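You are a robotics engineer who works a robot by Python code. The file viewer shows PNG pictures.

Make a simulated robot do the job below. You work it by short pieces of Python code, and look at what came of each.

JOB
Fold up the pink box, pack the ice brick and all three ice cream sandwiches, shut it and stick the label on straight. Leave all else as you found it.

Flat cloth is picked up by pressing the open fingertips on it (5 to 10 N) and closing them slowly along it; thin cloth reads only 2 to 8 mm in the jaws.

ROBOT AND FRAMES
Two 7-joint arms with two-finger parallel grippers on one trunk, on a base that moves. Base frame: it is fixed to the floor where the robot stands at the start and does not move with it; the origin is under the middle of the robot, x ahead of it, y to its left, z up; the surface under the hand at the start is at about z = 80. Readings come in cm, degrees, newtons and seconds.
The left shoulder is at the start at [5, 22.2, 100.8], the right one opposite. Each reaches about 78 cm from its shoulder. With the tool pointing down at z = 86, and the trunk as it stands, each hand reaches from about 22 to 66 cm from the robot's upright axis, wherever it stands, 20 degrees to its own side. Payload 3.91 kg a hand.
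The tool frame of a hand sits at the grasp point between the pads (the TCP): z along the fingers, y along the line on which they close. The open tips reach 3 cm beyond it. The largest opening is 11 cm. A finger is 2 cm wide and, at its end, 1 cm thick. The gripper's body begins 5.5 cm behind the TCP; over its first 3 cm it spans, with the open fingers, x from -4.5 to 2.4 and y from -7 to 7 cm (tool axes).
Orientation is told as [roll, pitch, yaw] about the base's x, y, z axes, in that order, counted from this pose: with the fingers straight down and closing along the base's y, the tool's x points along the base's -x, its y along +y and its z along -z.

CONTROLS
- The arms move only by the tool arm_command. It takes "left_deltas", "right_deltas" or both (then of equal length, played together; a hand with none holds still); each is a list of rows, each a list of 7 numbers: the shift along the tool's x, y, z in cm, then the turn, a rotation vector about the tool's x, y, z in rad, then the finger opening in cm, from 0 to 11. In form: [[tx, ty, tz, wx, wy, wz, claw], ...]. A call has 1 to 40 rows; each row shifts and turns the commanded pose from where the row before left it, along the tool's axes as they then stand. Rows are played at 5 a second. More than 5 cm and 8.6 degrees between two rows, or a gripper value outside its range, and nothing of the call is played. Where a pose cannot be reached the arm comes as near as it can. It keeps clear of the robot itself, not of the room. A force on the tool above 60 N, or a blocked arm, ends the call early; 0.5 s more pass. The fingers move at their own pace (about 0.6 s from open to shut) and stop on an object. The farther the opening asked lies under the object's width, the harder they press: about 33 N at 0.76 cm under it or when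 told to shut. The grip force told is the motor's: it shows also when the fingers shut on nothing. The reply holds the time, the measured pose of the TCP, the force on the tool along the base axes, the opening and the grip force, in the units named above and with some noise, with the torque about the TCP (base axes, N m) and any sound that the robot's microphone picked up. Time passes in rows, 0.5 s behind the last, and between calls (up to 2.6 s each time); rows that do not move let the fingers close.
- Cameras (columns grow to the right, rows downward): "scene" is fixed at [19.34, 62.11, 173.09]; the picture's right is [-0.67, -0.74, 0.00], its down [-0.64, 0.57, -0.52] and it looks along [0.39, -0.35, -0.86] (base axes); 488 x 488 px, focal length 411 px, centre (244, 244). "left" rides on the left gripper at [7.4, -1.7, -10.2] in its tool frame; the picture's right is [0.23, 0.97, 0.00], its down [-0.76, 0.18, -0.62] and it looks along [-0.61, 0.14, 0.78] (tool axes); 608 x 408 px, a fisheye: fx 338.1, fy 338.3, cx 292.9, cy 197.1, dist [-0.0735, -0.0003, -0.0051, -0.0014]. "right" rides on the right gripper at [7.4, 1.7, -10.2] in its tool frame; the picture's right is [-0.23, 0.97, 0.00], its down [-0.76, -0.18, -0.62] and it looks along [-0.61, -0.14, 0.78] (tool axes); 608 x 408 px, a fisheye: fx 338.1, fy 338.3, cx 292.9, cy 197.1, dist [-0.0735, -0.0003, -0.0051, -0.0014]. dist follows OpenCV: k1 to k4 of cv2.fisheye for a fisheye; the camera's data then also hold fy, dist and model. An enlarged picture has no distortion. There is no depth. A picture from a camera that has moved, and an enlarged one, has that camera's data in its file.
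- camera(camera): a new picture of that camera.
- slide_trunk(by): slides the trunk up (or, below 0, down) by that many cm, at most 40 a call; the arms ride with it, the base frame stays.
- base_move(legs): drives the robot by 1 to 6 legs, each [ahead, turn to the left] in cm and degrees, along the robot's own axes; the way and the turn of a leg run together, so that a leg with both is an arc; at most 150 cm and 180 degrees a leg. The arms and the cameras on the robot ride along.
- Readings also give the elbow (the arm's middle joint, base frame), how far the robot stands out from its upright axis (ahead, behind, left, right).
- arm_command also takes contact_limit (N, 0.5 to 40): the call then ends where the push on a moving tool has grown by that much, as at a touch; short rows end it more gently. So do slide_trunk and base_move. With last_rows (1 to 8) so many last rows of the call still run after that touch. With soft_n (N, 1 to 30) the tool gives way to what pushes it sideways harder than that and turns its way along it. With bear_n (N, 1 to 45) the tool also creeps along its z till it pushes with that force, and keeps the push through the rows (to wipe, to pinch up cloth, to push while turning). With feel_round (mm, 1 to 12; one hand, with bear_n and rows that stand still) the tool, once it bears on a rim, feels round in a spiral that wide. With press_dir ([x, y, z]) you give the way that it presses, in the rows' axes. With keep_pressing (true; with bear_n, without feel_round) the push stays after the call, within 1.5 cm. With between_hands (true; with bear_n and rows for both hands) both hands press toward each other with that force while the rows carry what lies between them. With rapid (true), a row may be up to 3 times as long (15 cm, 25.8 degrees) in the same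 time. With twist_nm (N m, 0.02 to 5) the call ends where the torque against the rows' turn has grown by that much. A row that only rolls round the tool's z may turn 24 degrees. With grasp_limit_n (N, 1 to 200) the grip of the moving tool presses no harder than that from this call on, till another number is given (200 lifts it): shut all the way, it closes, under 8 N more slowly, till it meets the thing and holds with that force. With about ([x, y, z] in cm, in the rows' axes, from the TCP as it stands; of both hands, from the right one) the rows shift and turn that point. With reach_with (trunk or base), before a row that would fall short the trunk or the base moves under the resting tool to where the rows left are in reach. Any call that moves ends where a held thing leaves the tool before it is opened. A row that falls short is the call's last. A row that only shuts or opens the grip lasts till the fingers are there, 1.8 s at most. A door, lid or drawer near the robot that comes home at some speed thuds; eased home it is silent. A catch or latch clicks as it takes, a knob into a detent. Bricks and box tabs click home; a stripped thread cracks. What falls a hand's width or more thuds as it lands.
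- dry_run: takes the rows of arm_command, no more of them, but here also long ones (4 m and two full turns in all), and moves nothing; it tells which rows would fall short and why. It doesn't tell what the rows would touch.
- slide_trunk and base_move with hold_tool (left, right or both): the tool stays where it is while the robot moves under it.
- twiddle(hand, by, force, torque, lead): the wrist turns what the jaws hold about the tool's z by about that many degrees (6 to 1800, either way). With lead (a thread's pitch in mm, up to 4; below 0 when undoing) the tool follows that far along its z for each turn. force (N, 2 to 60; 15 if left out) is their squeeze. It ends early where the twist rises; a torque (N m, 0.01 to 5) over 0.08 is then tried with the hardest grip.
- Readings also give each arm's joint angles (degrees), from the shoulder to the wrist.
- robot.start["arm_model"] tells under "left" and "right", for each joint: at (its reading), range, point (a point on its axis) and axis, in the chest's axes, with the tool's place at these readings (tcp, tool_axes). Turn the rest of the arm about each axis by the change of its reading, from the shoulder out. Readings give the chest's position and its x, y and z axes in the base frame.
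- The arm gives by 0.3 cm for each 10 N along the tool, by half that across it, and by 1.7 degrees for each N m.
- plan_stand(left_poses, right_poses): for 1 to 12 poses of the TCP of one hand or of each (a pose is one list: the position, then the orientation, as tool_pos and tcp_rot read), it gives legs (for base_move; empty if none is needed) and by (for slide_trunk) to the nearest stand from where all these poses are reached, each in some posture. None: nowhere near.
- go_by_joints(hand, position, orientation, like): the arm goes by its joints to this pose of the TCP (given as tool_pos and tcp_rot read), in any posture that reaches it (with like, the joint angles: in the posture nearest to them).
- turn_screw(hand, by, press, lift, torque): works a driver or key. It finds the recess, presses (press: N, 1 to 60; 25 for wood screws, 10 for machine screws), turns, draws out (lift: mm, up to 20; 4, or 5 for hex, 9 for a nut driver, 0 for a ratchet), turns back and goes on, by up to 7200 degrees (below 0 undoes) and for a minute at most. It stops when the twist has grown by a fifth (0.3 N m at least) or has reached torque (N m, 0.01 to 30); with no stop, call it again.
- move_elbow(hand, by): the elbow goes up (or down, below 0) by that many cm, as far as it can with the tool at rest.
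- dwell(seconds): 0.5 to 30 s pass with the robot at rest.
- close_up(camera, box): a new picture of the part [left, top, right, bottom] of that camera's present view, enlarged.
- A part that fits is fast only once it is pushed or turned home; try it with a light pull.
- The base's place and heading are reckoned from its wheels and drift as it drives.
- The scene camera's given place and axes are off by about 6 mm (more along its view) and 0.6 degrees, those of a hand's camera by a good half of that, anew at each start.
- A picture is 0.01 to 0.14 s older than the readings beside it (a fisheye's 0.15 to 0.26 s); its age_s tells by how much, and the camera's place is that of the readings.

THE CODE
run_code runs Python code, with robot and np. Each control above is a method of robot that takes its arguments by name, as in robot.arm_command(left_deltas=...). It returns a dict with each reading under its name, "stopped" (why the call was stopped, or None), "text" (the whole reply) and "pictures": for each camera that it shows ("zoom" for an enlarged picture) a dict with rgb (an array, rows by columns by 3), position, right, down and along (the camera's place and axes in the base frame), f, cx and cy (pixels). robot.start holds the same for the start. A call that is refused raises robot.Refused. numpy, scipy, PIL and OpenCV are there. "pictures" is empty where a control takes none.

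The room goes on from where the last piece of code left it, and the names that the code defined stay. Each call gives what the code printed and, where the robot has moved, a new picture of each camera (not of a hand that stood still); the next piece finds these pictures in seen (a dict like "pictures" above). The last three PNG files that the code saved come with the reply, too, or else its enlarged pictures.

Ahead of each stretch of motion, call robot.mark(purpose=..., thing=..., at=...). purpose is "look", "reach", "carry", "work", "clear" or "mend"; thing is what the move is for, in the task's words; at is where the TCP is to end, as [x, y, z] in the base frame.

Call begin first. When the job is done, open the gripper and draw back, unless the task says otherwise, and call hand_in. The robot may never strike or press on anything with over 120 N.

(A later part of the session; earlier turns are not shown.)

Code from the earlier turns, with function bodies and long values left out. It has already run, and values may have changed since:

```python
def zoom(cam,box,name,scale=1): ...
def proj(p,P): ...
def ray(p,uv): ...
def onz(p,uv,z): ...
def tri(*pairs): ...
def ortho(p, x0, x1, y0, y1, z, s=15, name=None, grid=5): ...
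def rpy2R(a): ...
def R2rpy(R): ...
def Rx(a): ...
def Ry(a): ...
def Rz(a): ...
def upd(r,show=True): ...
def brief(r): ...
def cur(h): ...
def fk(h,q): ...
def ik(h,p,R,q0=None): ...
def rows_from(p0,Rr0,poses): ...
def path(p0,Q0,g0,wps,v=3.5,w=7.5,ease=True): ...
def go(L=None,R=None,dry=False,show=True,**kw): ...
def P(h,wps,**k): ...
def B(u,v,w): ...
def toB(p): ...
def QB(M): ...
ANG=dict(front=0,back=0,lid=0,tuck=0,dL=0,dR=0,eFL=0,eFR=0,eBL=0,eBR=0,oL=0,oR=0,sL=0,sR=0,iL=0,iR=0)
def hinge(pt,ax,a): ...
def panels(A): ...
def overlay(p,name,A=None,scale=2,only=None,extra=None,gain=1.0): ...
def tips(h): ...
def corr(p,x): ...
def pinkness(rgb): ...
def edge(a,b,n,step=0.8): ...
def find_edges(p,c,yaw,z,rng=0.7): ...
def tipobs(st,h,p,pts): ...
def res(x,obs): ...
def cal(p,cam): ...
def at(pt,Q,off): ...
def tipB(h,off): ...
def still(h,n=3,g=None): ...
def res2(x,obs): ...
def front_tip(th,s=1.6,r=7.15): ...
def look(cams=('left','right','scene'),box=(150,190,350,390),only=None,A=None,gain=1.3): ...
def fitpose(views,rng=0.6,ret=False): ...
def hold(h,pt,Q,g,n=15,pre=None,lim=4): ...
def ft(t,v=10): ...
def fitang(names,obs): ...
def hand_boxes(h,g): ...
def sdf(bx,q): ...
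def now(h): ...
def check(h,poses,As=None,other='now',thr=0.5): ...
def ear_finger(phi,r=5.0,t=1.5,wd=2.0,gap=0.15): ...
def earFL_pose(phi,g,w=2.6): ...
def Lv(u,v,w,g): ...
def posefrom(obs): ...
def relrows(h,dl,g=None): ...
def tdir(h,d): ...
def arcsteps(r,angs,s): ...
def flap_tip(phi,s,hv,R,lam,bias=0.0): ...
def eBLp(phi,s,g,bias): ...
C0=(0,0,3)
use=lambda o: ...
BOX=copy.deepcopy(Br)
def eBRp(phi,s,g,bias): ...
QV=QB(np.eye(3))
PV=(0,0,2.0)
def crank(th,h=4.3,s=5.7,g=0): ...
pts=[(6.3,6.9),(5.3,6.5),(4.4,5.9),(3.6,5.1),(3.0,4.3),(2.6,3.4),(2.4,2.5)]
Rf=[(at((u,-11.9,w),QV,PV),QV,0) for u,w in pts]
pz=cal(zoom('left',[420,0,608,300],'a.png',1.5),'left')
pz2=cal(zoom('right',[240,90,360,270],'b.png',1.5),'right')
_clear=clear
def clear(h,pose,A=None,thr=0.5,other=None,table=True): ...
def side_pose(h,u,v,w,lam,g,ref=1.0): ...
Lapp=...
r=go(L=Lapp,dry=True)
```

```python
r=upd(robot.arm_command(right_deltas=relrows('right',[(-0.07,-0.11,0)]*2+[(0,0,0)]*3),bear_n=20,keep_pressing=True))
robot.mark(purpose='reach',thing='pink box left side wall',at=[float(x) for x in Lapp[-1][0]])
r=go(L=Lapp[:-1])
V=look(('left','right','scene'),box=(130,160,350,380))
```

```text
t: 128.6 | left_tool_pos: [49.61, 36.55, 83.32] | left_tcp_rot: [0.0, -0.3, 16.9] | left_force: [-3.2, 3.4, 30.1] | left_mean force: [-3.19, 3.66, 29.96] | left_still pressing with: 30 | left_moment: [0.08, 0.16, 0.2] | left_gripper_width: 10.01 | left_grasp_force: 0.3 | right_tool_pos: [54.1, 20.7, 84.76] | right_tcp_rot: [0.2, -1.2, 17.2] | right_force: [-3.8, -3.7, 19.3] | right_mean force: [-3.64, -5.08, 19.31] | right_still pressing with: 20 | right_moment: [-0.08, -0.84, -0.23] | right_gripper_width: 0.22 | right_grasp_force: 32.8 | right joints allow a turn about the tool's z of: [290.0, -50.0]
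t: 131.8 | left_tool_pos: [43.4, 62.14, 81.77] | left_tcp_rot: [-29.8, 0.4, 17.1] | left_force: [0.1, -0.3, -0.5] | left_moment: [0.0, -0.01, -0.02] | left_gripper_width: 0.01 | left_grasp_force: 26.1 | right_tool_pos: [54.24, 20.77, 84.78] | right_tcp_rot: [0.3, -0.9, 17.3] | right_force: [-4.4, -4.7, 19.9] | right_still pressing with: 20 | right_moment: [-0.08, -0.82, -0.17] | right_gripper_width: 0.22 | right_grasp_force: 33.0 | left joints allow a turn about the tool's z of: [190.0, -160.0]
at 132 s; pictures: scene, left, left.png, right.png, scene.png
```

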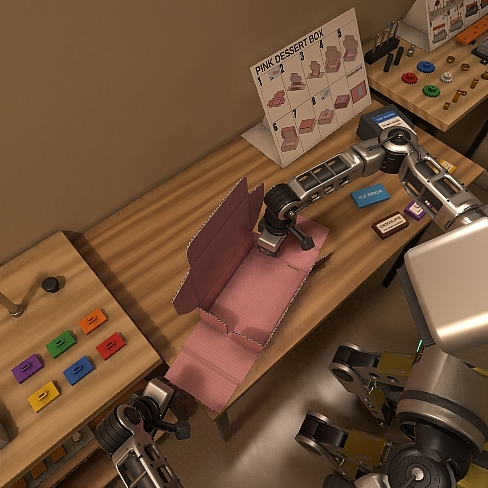

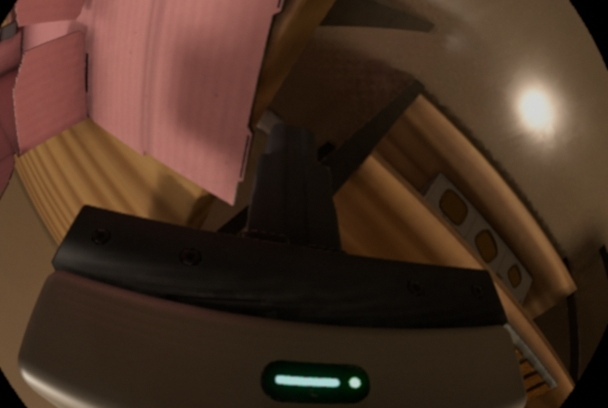

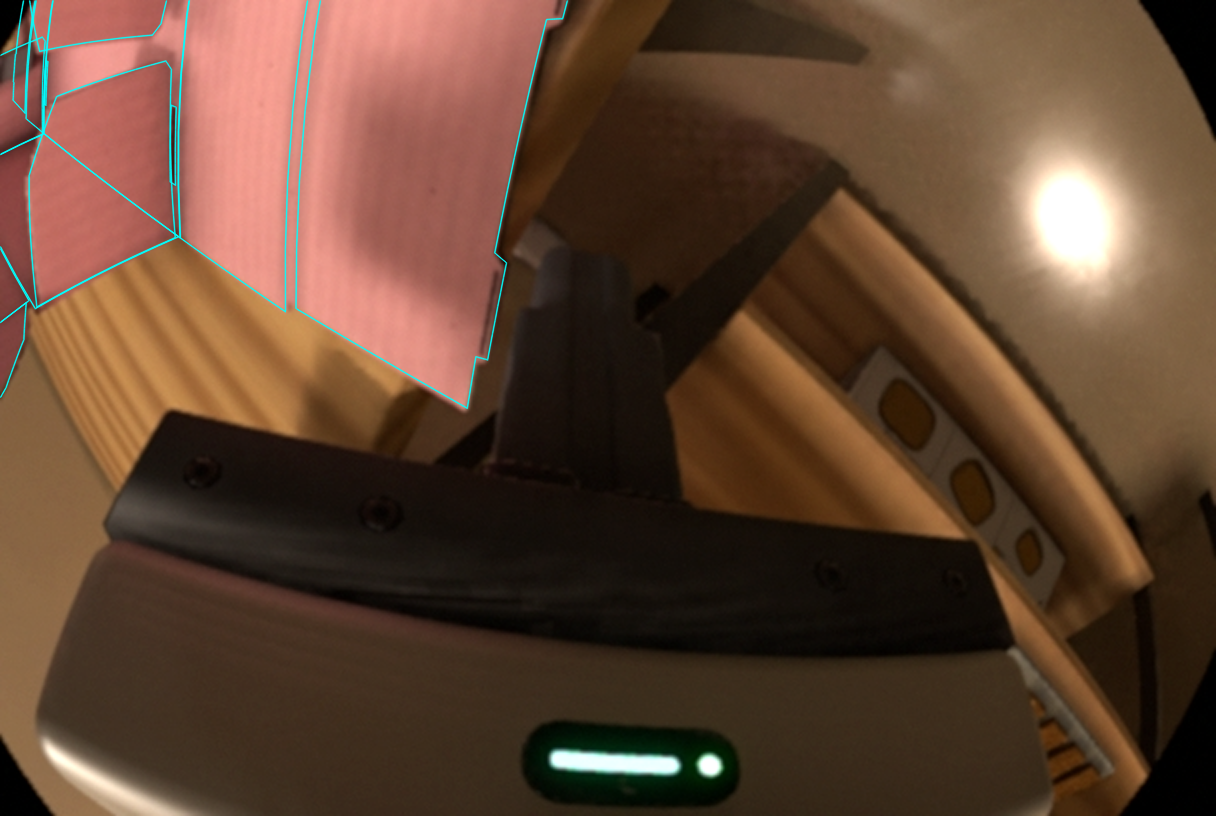

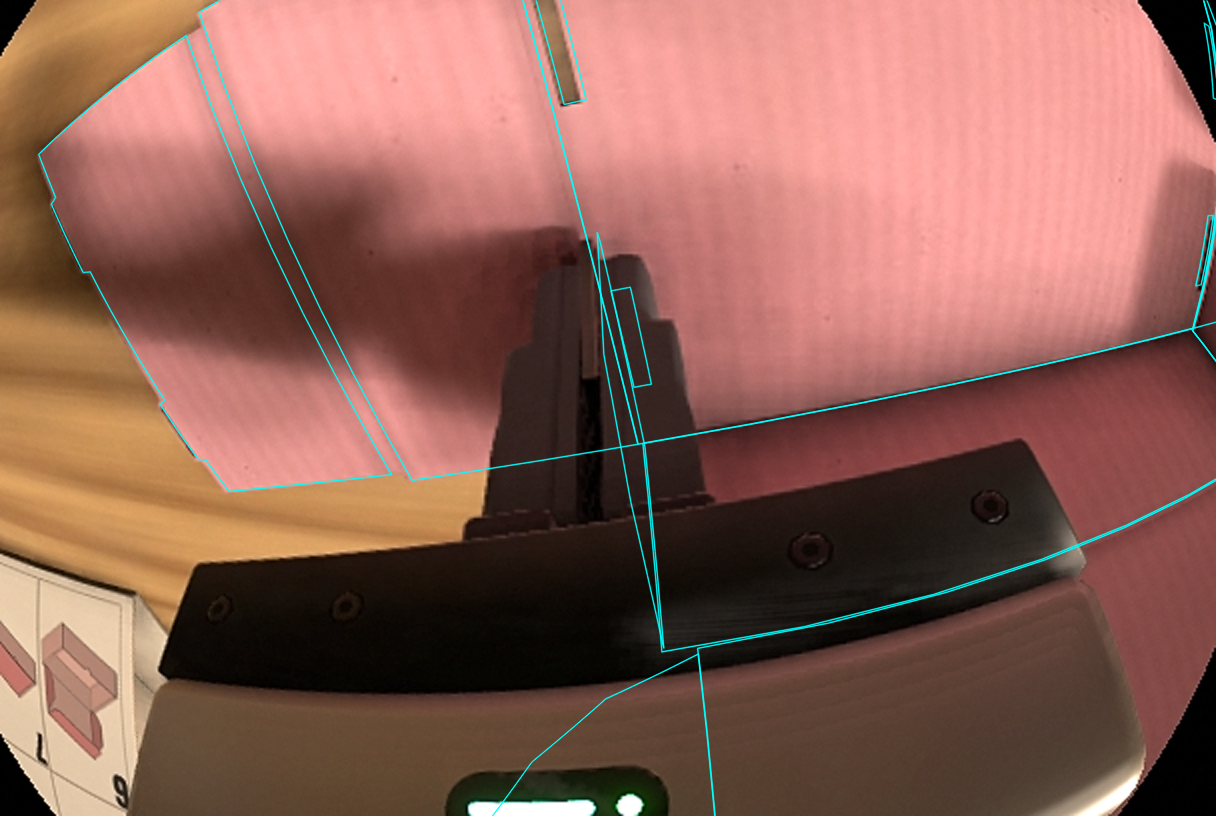

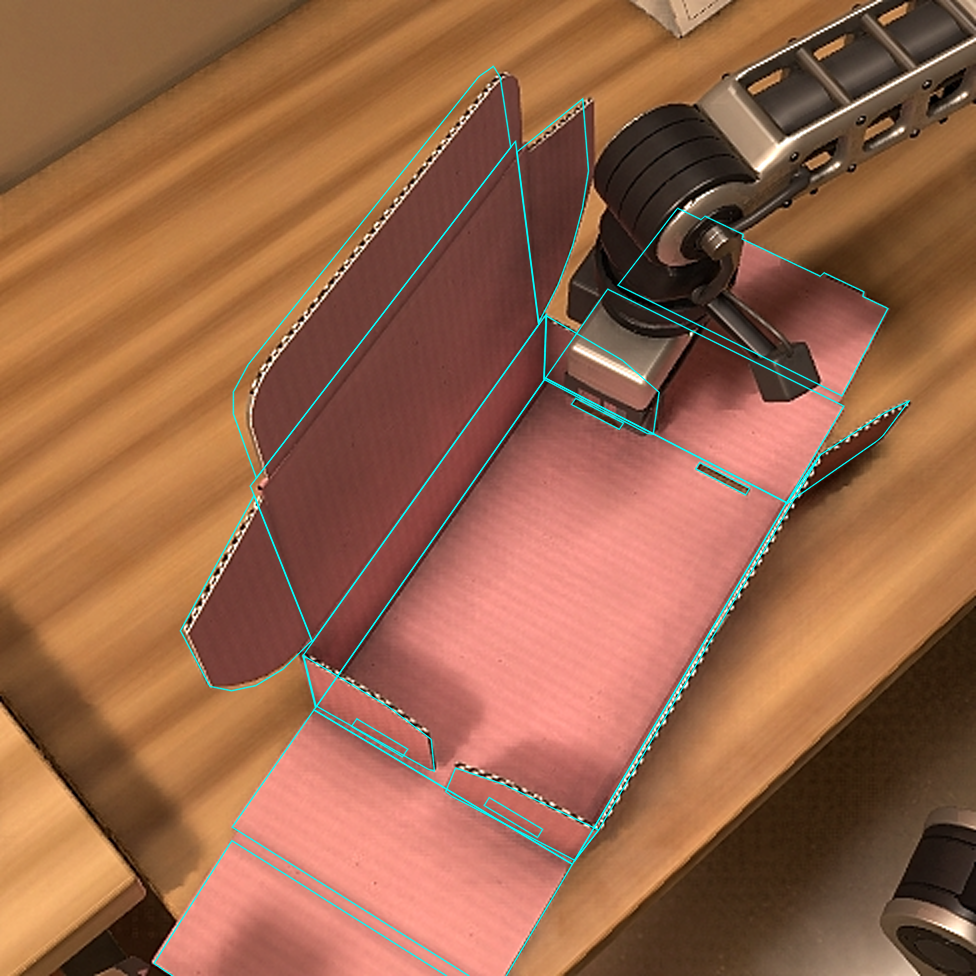

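```python
ANG['lid']=-4
def pol(e,r): return 12.2+r*np.cos(np.radians(e)),0.15+r*np.sin(np.radians(e))
S1=[(3.4,27.9,-1.0,30,0),(3.4,27.2,-1.1,30,0),(3.4,26.9,-0.2,30,0)]+[(u,*pol(e,r),30,g) for e,r,u,g in[(6,14.5,3.3,0),(14,14.45,3.0,0),(23,14.3,2.7,0.5),(33,14.0,2.3,1.5),(44,13.4,1.9,2.5),(56,12.8,1.5,3.5),(68,12.4,1.2,4.5),(80,12.2,1.0,5.5)]]
Lf=[side_pose('left',*s) for s in S1]
check('left',Lf,thr=0.3)
robot.mark(purpose='work',thing='pink box left side wall',at=[float(x) for x in Lf[-1][0]])
r=go(L=Lf+[Lf[-1]]*2)
ANG.update(oL=70,sL=12,iL=12)
V=look(('left','right','scene'),box=(130,180,350,400))
```

```text
0 [ 3.4 30.3  1.1] 0  ['bump/NEIGH 1.74']
1 [ 3.4 29.6  1. ] 0  ['bump/NEIGH 1.54']
2 [ 3.4 29.3  1.9] 0  ['tip-/iL -0.41', 'bump/NEIGH 1.45']
3 [ 3.3 29.   3.8] 0  []
4 [ 3.  28.6  5.7] 0  []
5 [ 2.7 27.9  7.7] 0.5  []
6 [ 2.3 27.   9.5] 1.5  []
7 [ 1.9 25.3 10.9] 2.5  []
8 [ 1.5 23.2 12. ] 3.5  []
9 [ 1.2 21.2 12.6] 4.5  []
10 [ 1.  19.1 12.9] 5.5  []
t: 134.4 | left_tool_pos: [44.36, 50.05, 92.75] | left_tcp_rot: [-30.2, 0.0, 17.1] | left_force: [0.4, 1.4, 1.0] | left_mean force: [-0.01, 1.06, 1.23] | left_moment: [-0.05, -0.05, 0.06] | left_gripper_width: 5.47 | left_grasp_force: 0.1 | right_tool_pos: [54.27, 20.75, 84.72] | right_tcp_rot: [0.1, -1.3, 17.4] | right_force: [-0.6, -2.4, 18.3] | right_mean force: [-1.61, -3.67, 19.01] | right_still pressing with: 20 | right_moment: [-0.15, -0.94, -0.16] | right_gripper_width: 0.22 | right_grasp_force: 32.6 | left joints allow a turn about the tool's z of: [210.0, -130.0]
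at 134 s; pictures: scene, left, left.png, right.png, scene.png
```

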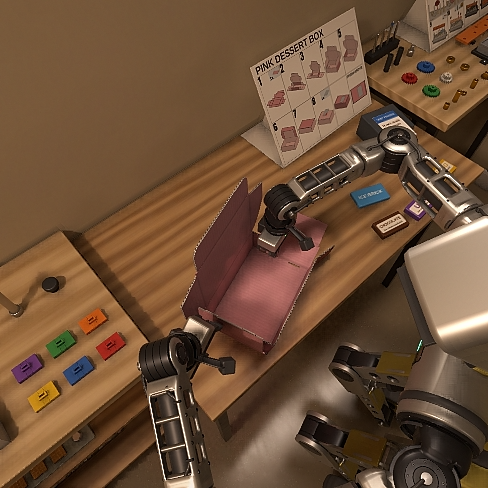

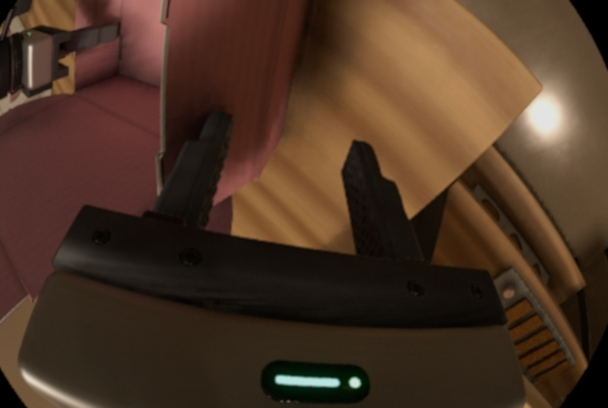

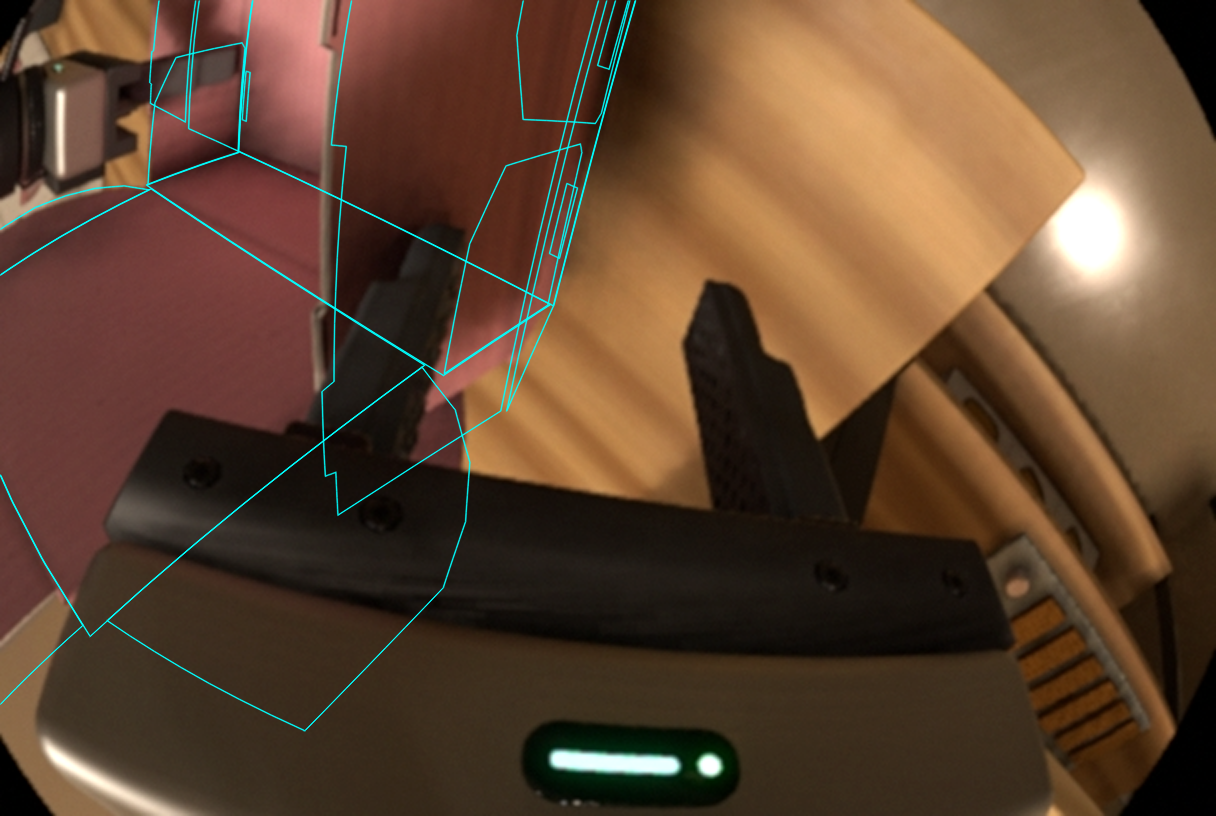

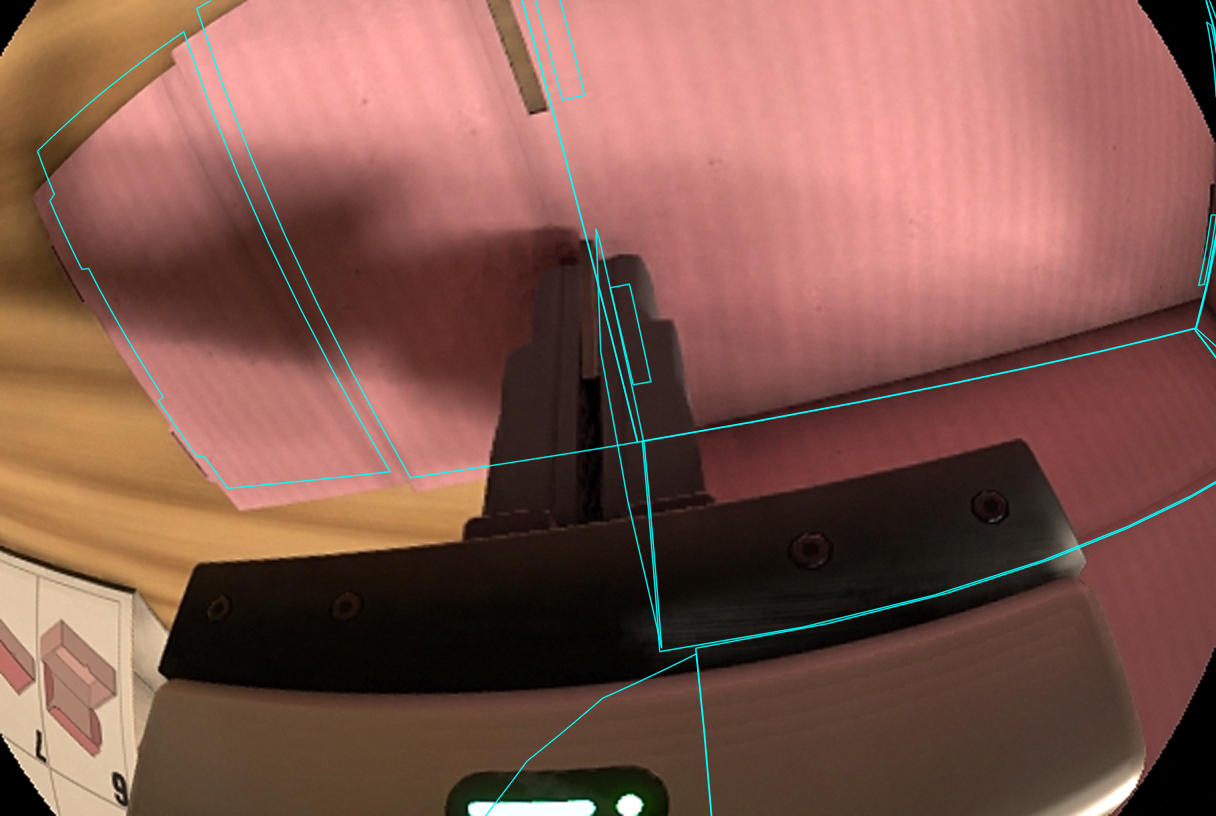

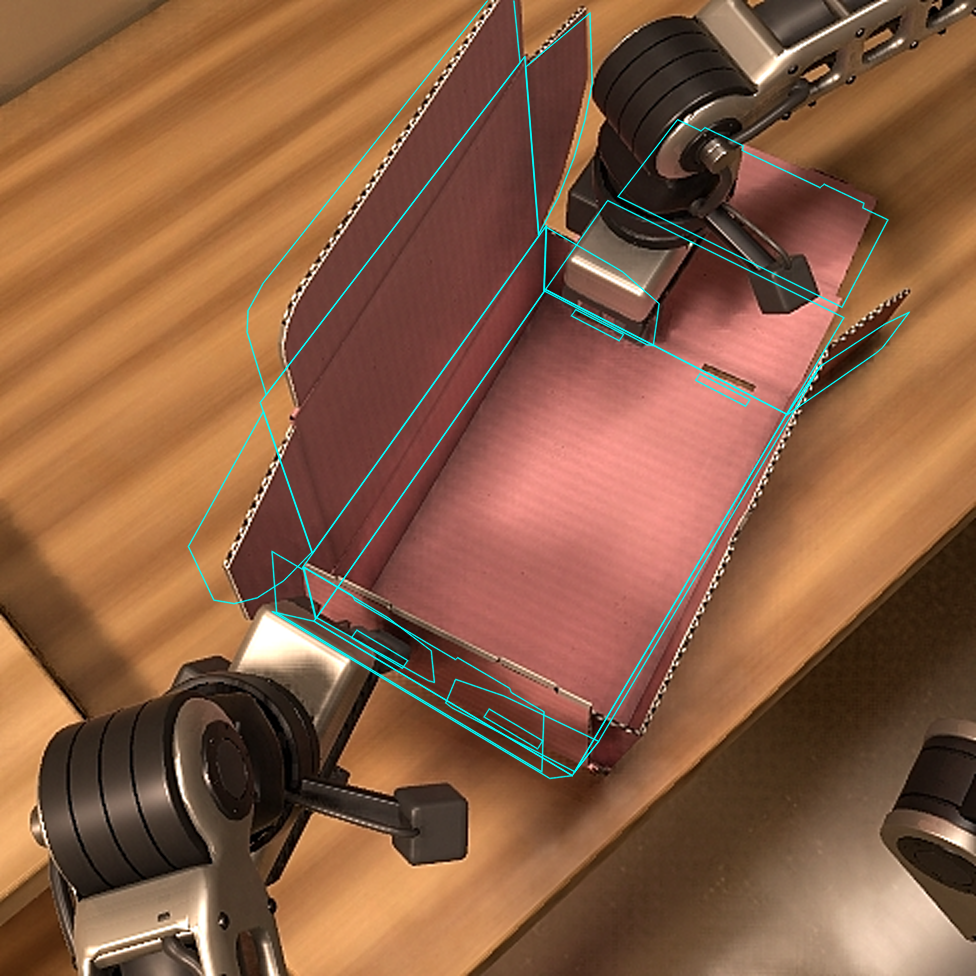

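```python
S=V['scene']
posefrom([(S,(876/2,201/2),(-7.28,-27.25)),(S,(704/2,367/2),(-2.53,-11.88)),(S,(752/2,391/2),(-5.77,-11.38)),(V['right'],(240/2,511/2),(7.28,-27.25)),(V['right'],(175/2,50/2),(-8,-19.62))])
use=lambda o:o[1]<0 and abs(o[0])<8
fitpose([V['right'],S],0.35)
fitang(['front','eFR'],[(S,(641/2,733/2),'front',1),(S,(823/2,350/2),'front',2),(S,(907/2,291/2),'eFR',3)])
ANG.update(oL=75,sL=12,iL=12)
ps=cal(robot.close_up(camera='scene',box=[195,300,285,390])['pictures']['zoom'],'scene'); overlay(ps,'scene.png',only=['base','front','eFL','oL','iL','back'],gain=1.4)
overlay(V['left'],'left.png',gain=1.4)
pz=cal(zoom('right',[480,0,608,260],'a.png',1.5),'right'); overlay(pz,'a.png',scale=1.6,gain=1.6)
```

```text
[48.68 31.11 20.85] 0.22571336229174932
pose [48.93 31.06 20.4 ] 55 0.03546726827316034
{'front': np.float64(79.1), 'eFR': np.float64(-20.8)} res 0.28
at 134 s; pictures: scene.png, left.png, a.png
```

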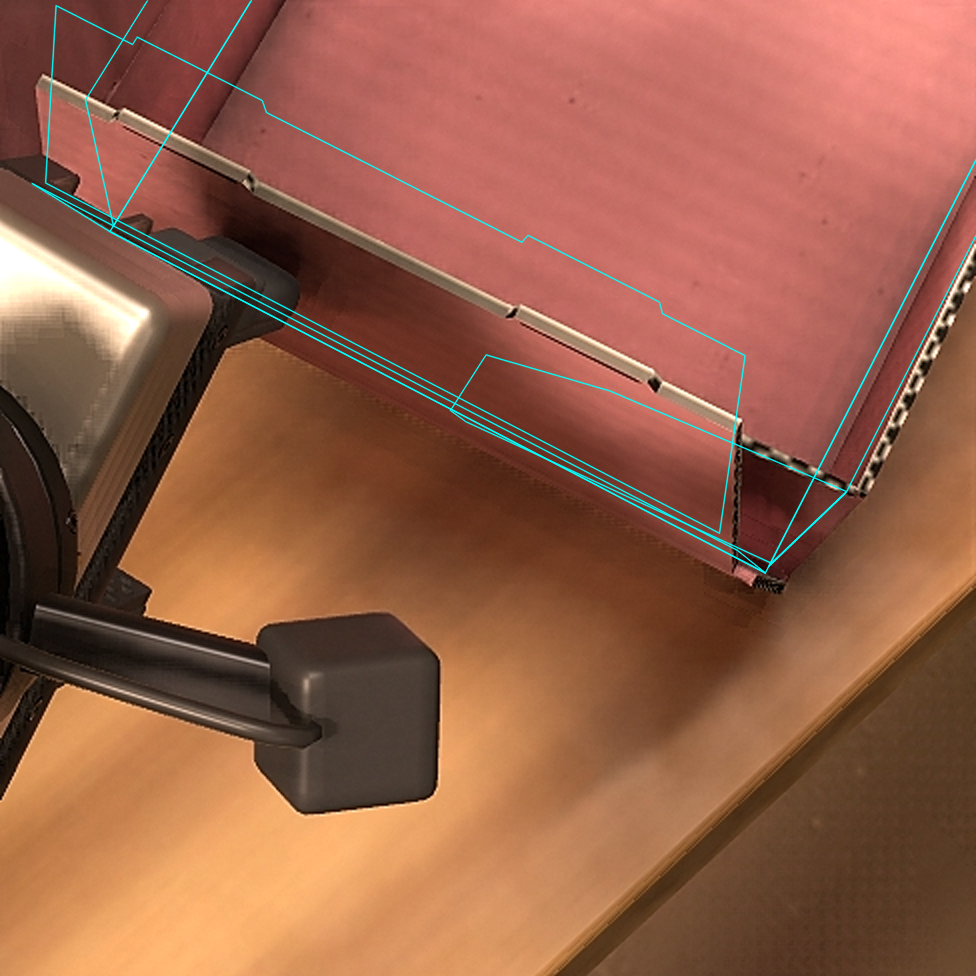

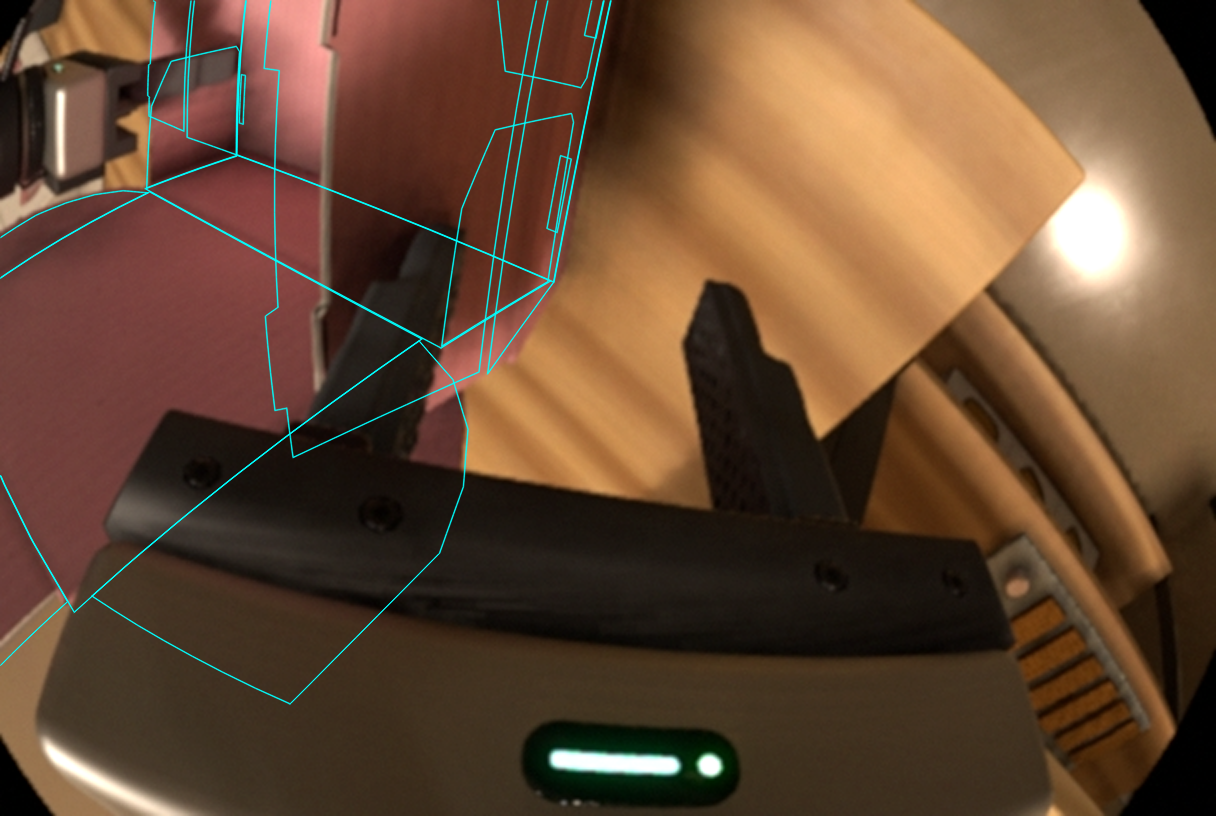

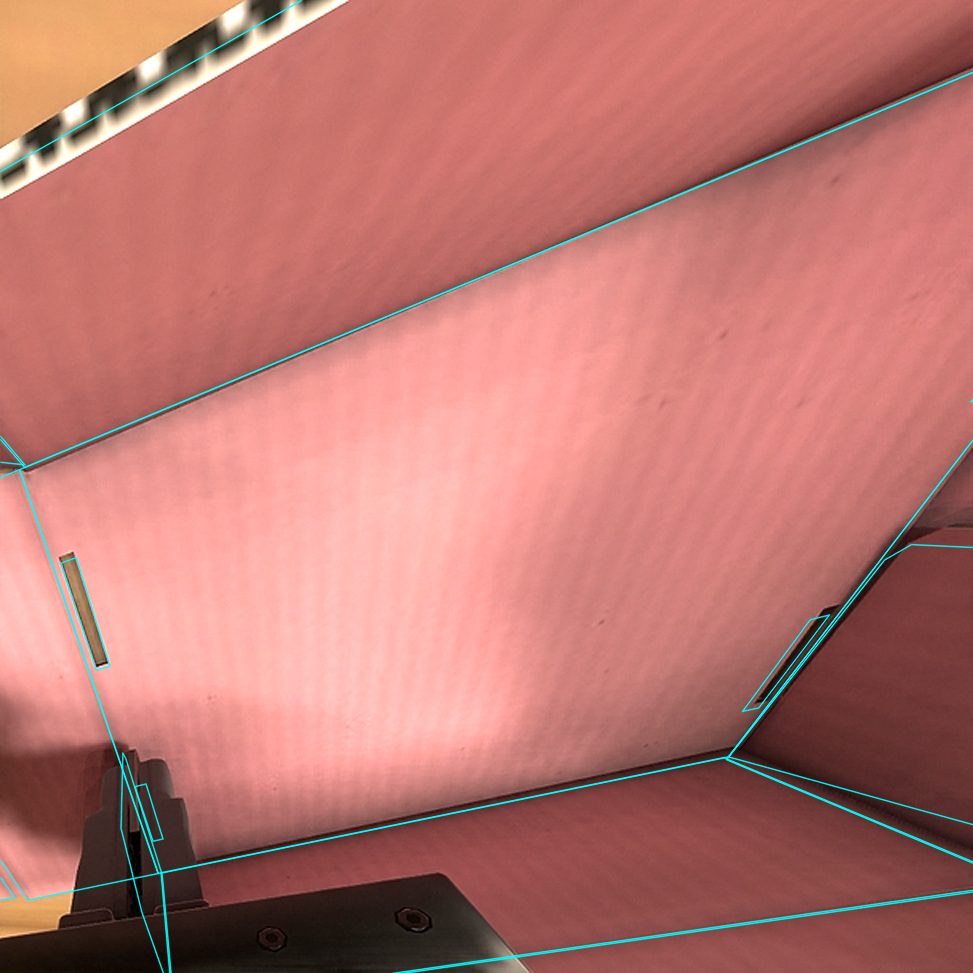

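```python
BOX['c'][:2]=[48.78,31.1]; BOX['yaw']=20.8
p,Q=cur('left'); c=toB(p+Q@np.array([0,-3.75,3])); print(c); U=c[0]
S2=[(U,12.6,12.3,28,6.2),(U,10.6,12.1,26,6.8),(U,8.7,11.2,24,7.3),(U,7.4,9.9,22,7.5),(U,6.7,8.6,20,7.3)]
Lf=[side_pose('left',*s) for s in S2]
check('left',Lf,[dict(oL=a,sL=b,iL=b) for a,b in((80,12),(88,14),(90,24),(90,33),(90,42))],thr=0.8)
robot.mark(purpose='work',thing='pink box left side wall',at=[float(x) for x in Lf[-1][0]])
r=go(L=Lf+[Lf[-1]]*2,contact_limit=12)
ANG.update(oL=88,sL=45,iL=42)
V=look(('left','scene'),box=(170,240,330,400))
pz=cal(zoom('right',[520,0,608,260],'a.png',1.5),'right'); overlay(pz,'a.png',scale=1.6,gain=1.6)
```

```text
[ 2.29 14.54 12.01]
0 [ 2.3 17.6 13. ] 6.2 {'oL': 80, 'sL': 12, 'iL': 12} ['tip-/iL 0.32']
1 [ 2.3 15.9 12.9] 6.8 {'oL': 88, 'sL': 14, 'iL': 14} ['tip-/iL 0.27']
2 [ 2.3 14.2 12. ] 7.3 {'oL': 90, 'sL': 24, 'iL': 24} ['tip-/iL 0.13']
3 [ 2.3 12.9 10.9] 7.5 {'oL': 90, 'sL': 33, 'iL': 33} ['tip-/iL -0.20']
4 [ 2.3 12.1  9.8] 7.3 {'oL': 90, 'sL': 42, 'iL': 42} ['tip-/iL -0.17']
t: 138.4 | left_tool_pos: [46.53, 43.46, 90.04] | left_tcp_rot: [-20.0, 0.0, 20.9] | left_force: [0.1, -0.8, 2.4] | left_mean force: [0.38, 0.5, 2.82] | left_moment: [-0.09, -0.08, 0.0] | left_gripper_width: 7.33 | left_grasp_force: 0.3 | right_tool_pos: [53.97, 20.76, 84.27] | right_tcp_rot: [0.2, -0.6, 17.3] | right_force: [-5.8, -4.1, 18.3] | right_mean force: [-6.26, -4.54, 18.01] | right_still pressing with: 20 | right_moment: [-0.13, -0.67, -0.19] | right_gripper_width: 0.23 | right_grasp_force: 32.9 | left joints allow a turn about the tool's z of: [230.0, -110.0]
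at 138 s; pictures: scene, right, left, left.png, scene.png, a.png
```

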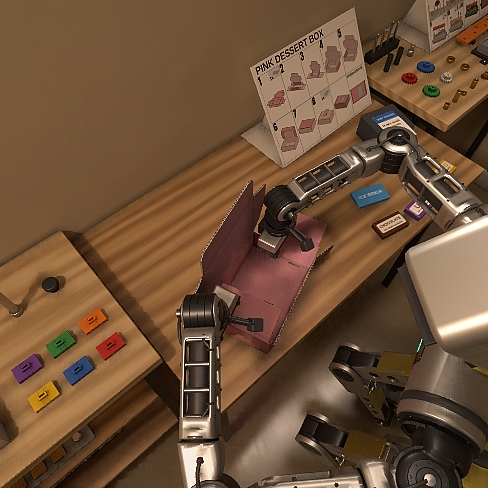

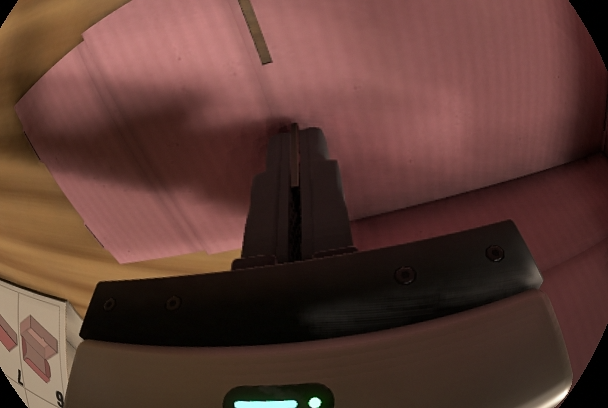

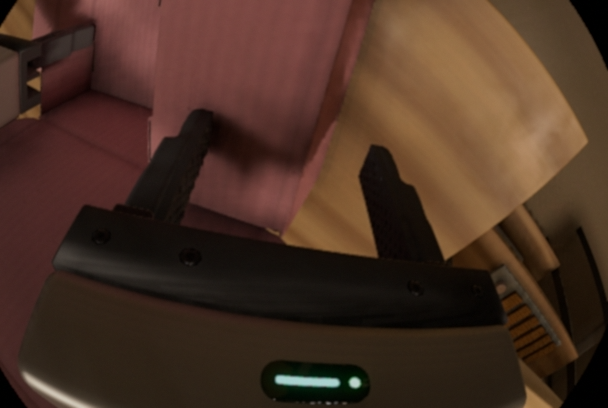

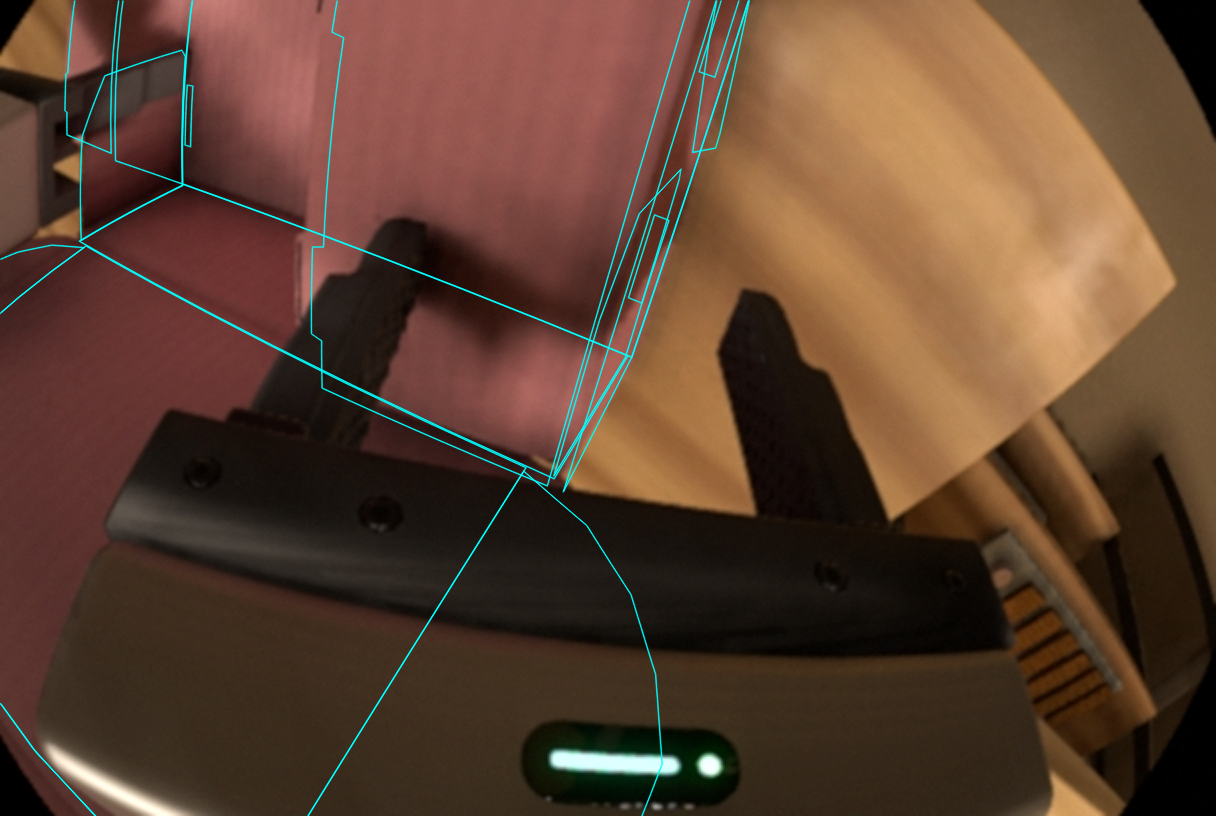

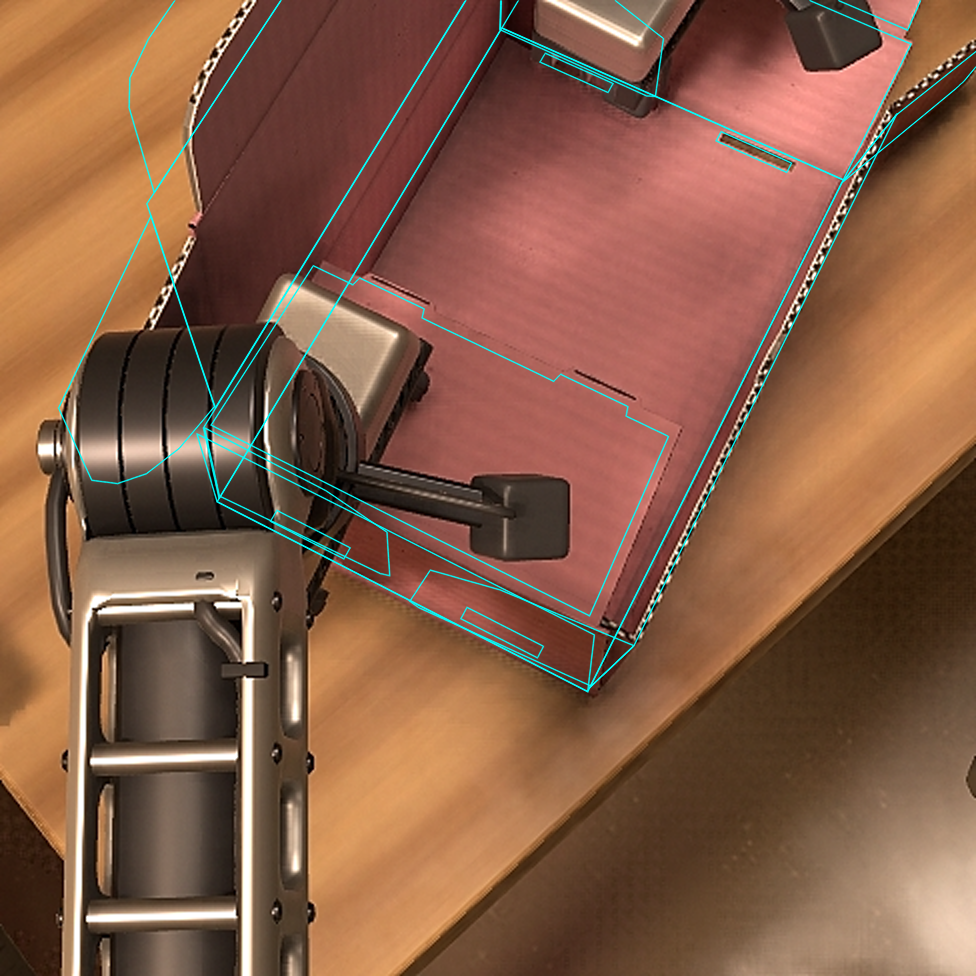

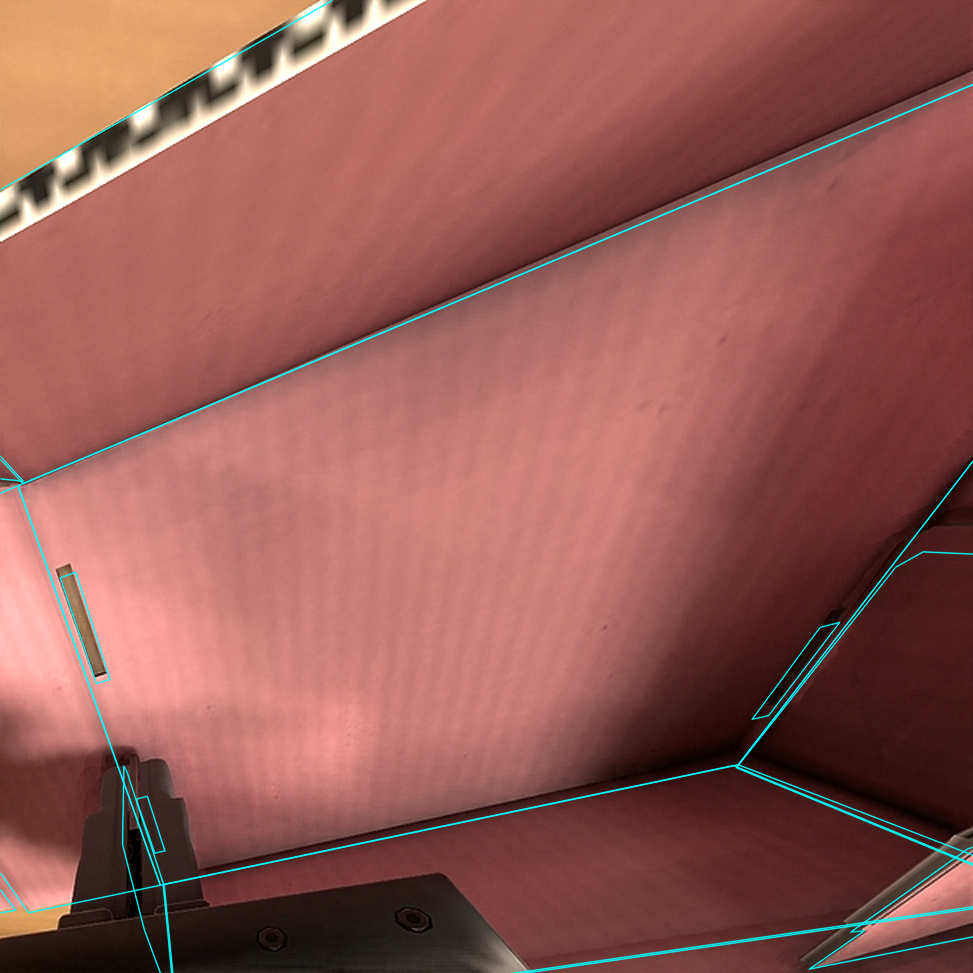

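```python
V.update(look(('right','scene'),box=(150,160,350,360)))
fitpose([V['right'],V['scene']],0.35)
ANG.update(back=93,lid=-3,oL=90)
overlay(V['scene'],'scene.png',gain=1.4)
pz=cal(zoom('left',[200,150,340,270],'a.png',1.5),'left'); overlay(pz,'a.png',scale=1.6,gain=1.6,only=['slotL4.15'])
overlay(V['right'],'right.png',gain=1.5)
```

```text
pose [48.71 31.   20.94] 56 0.021689995918996535
at 138 s; pictures: scene.png, a.png, right.png
```

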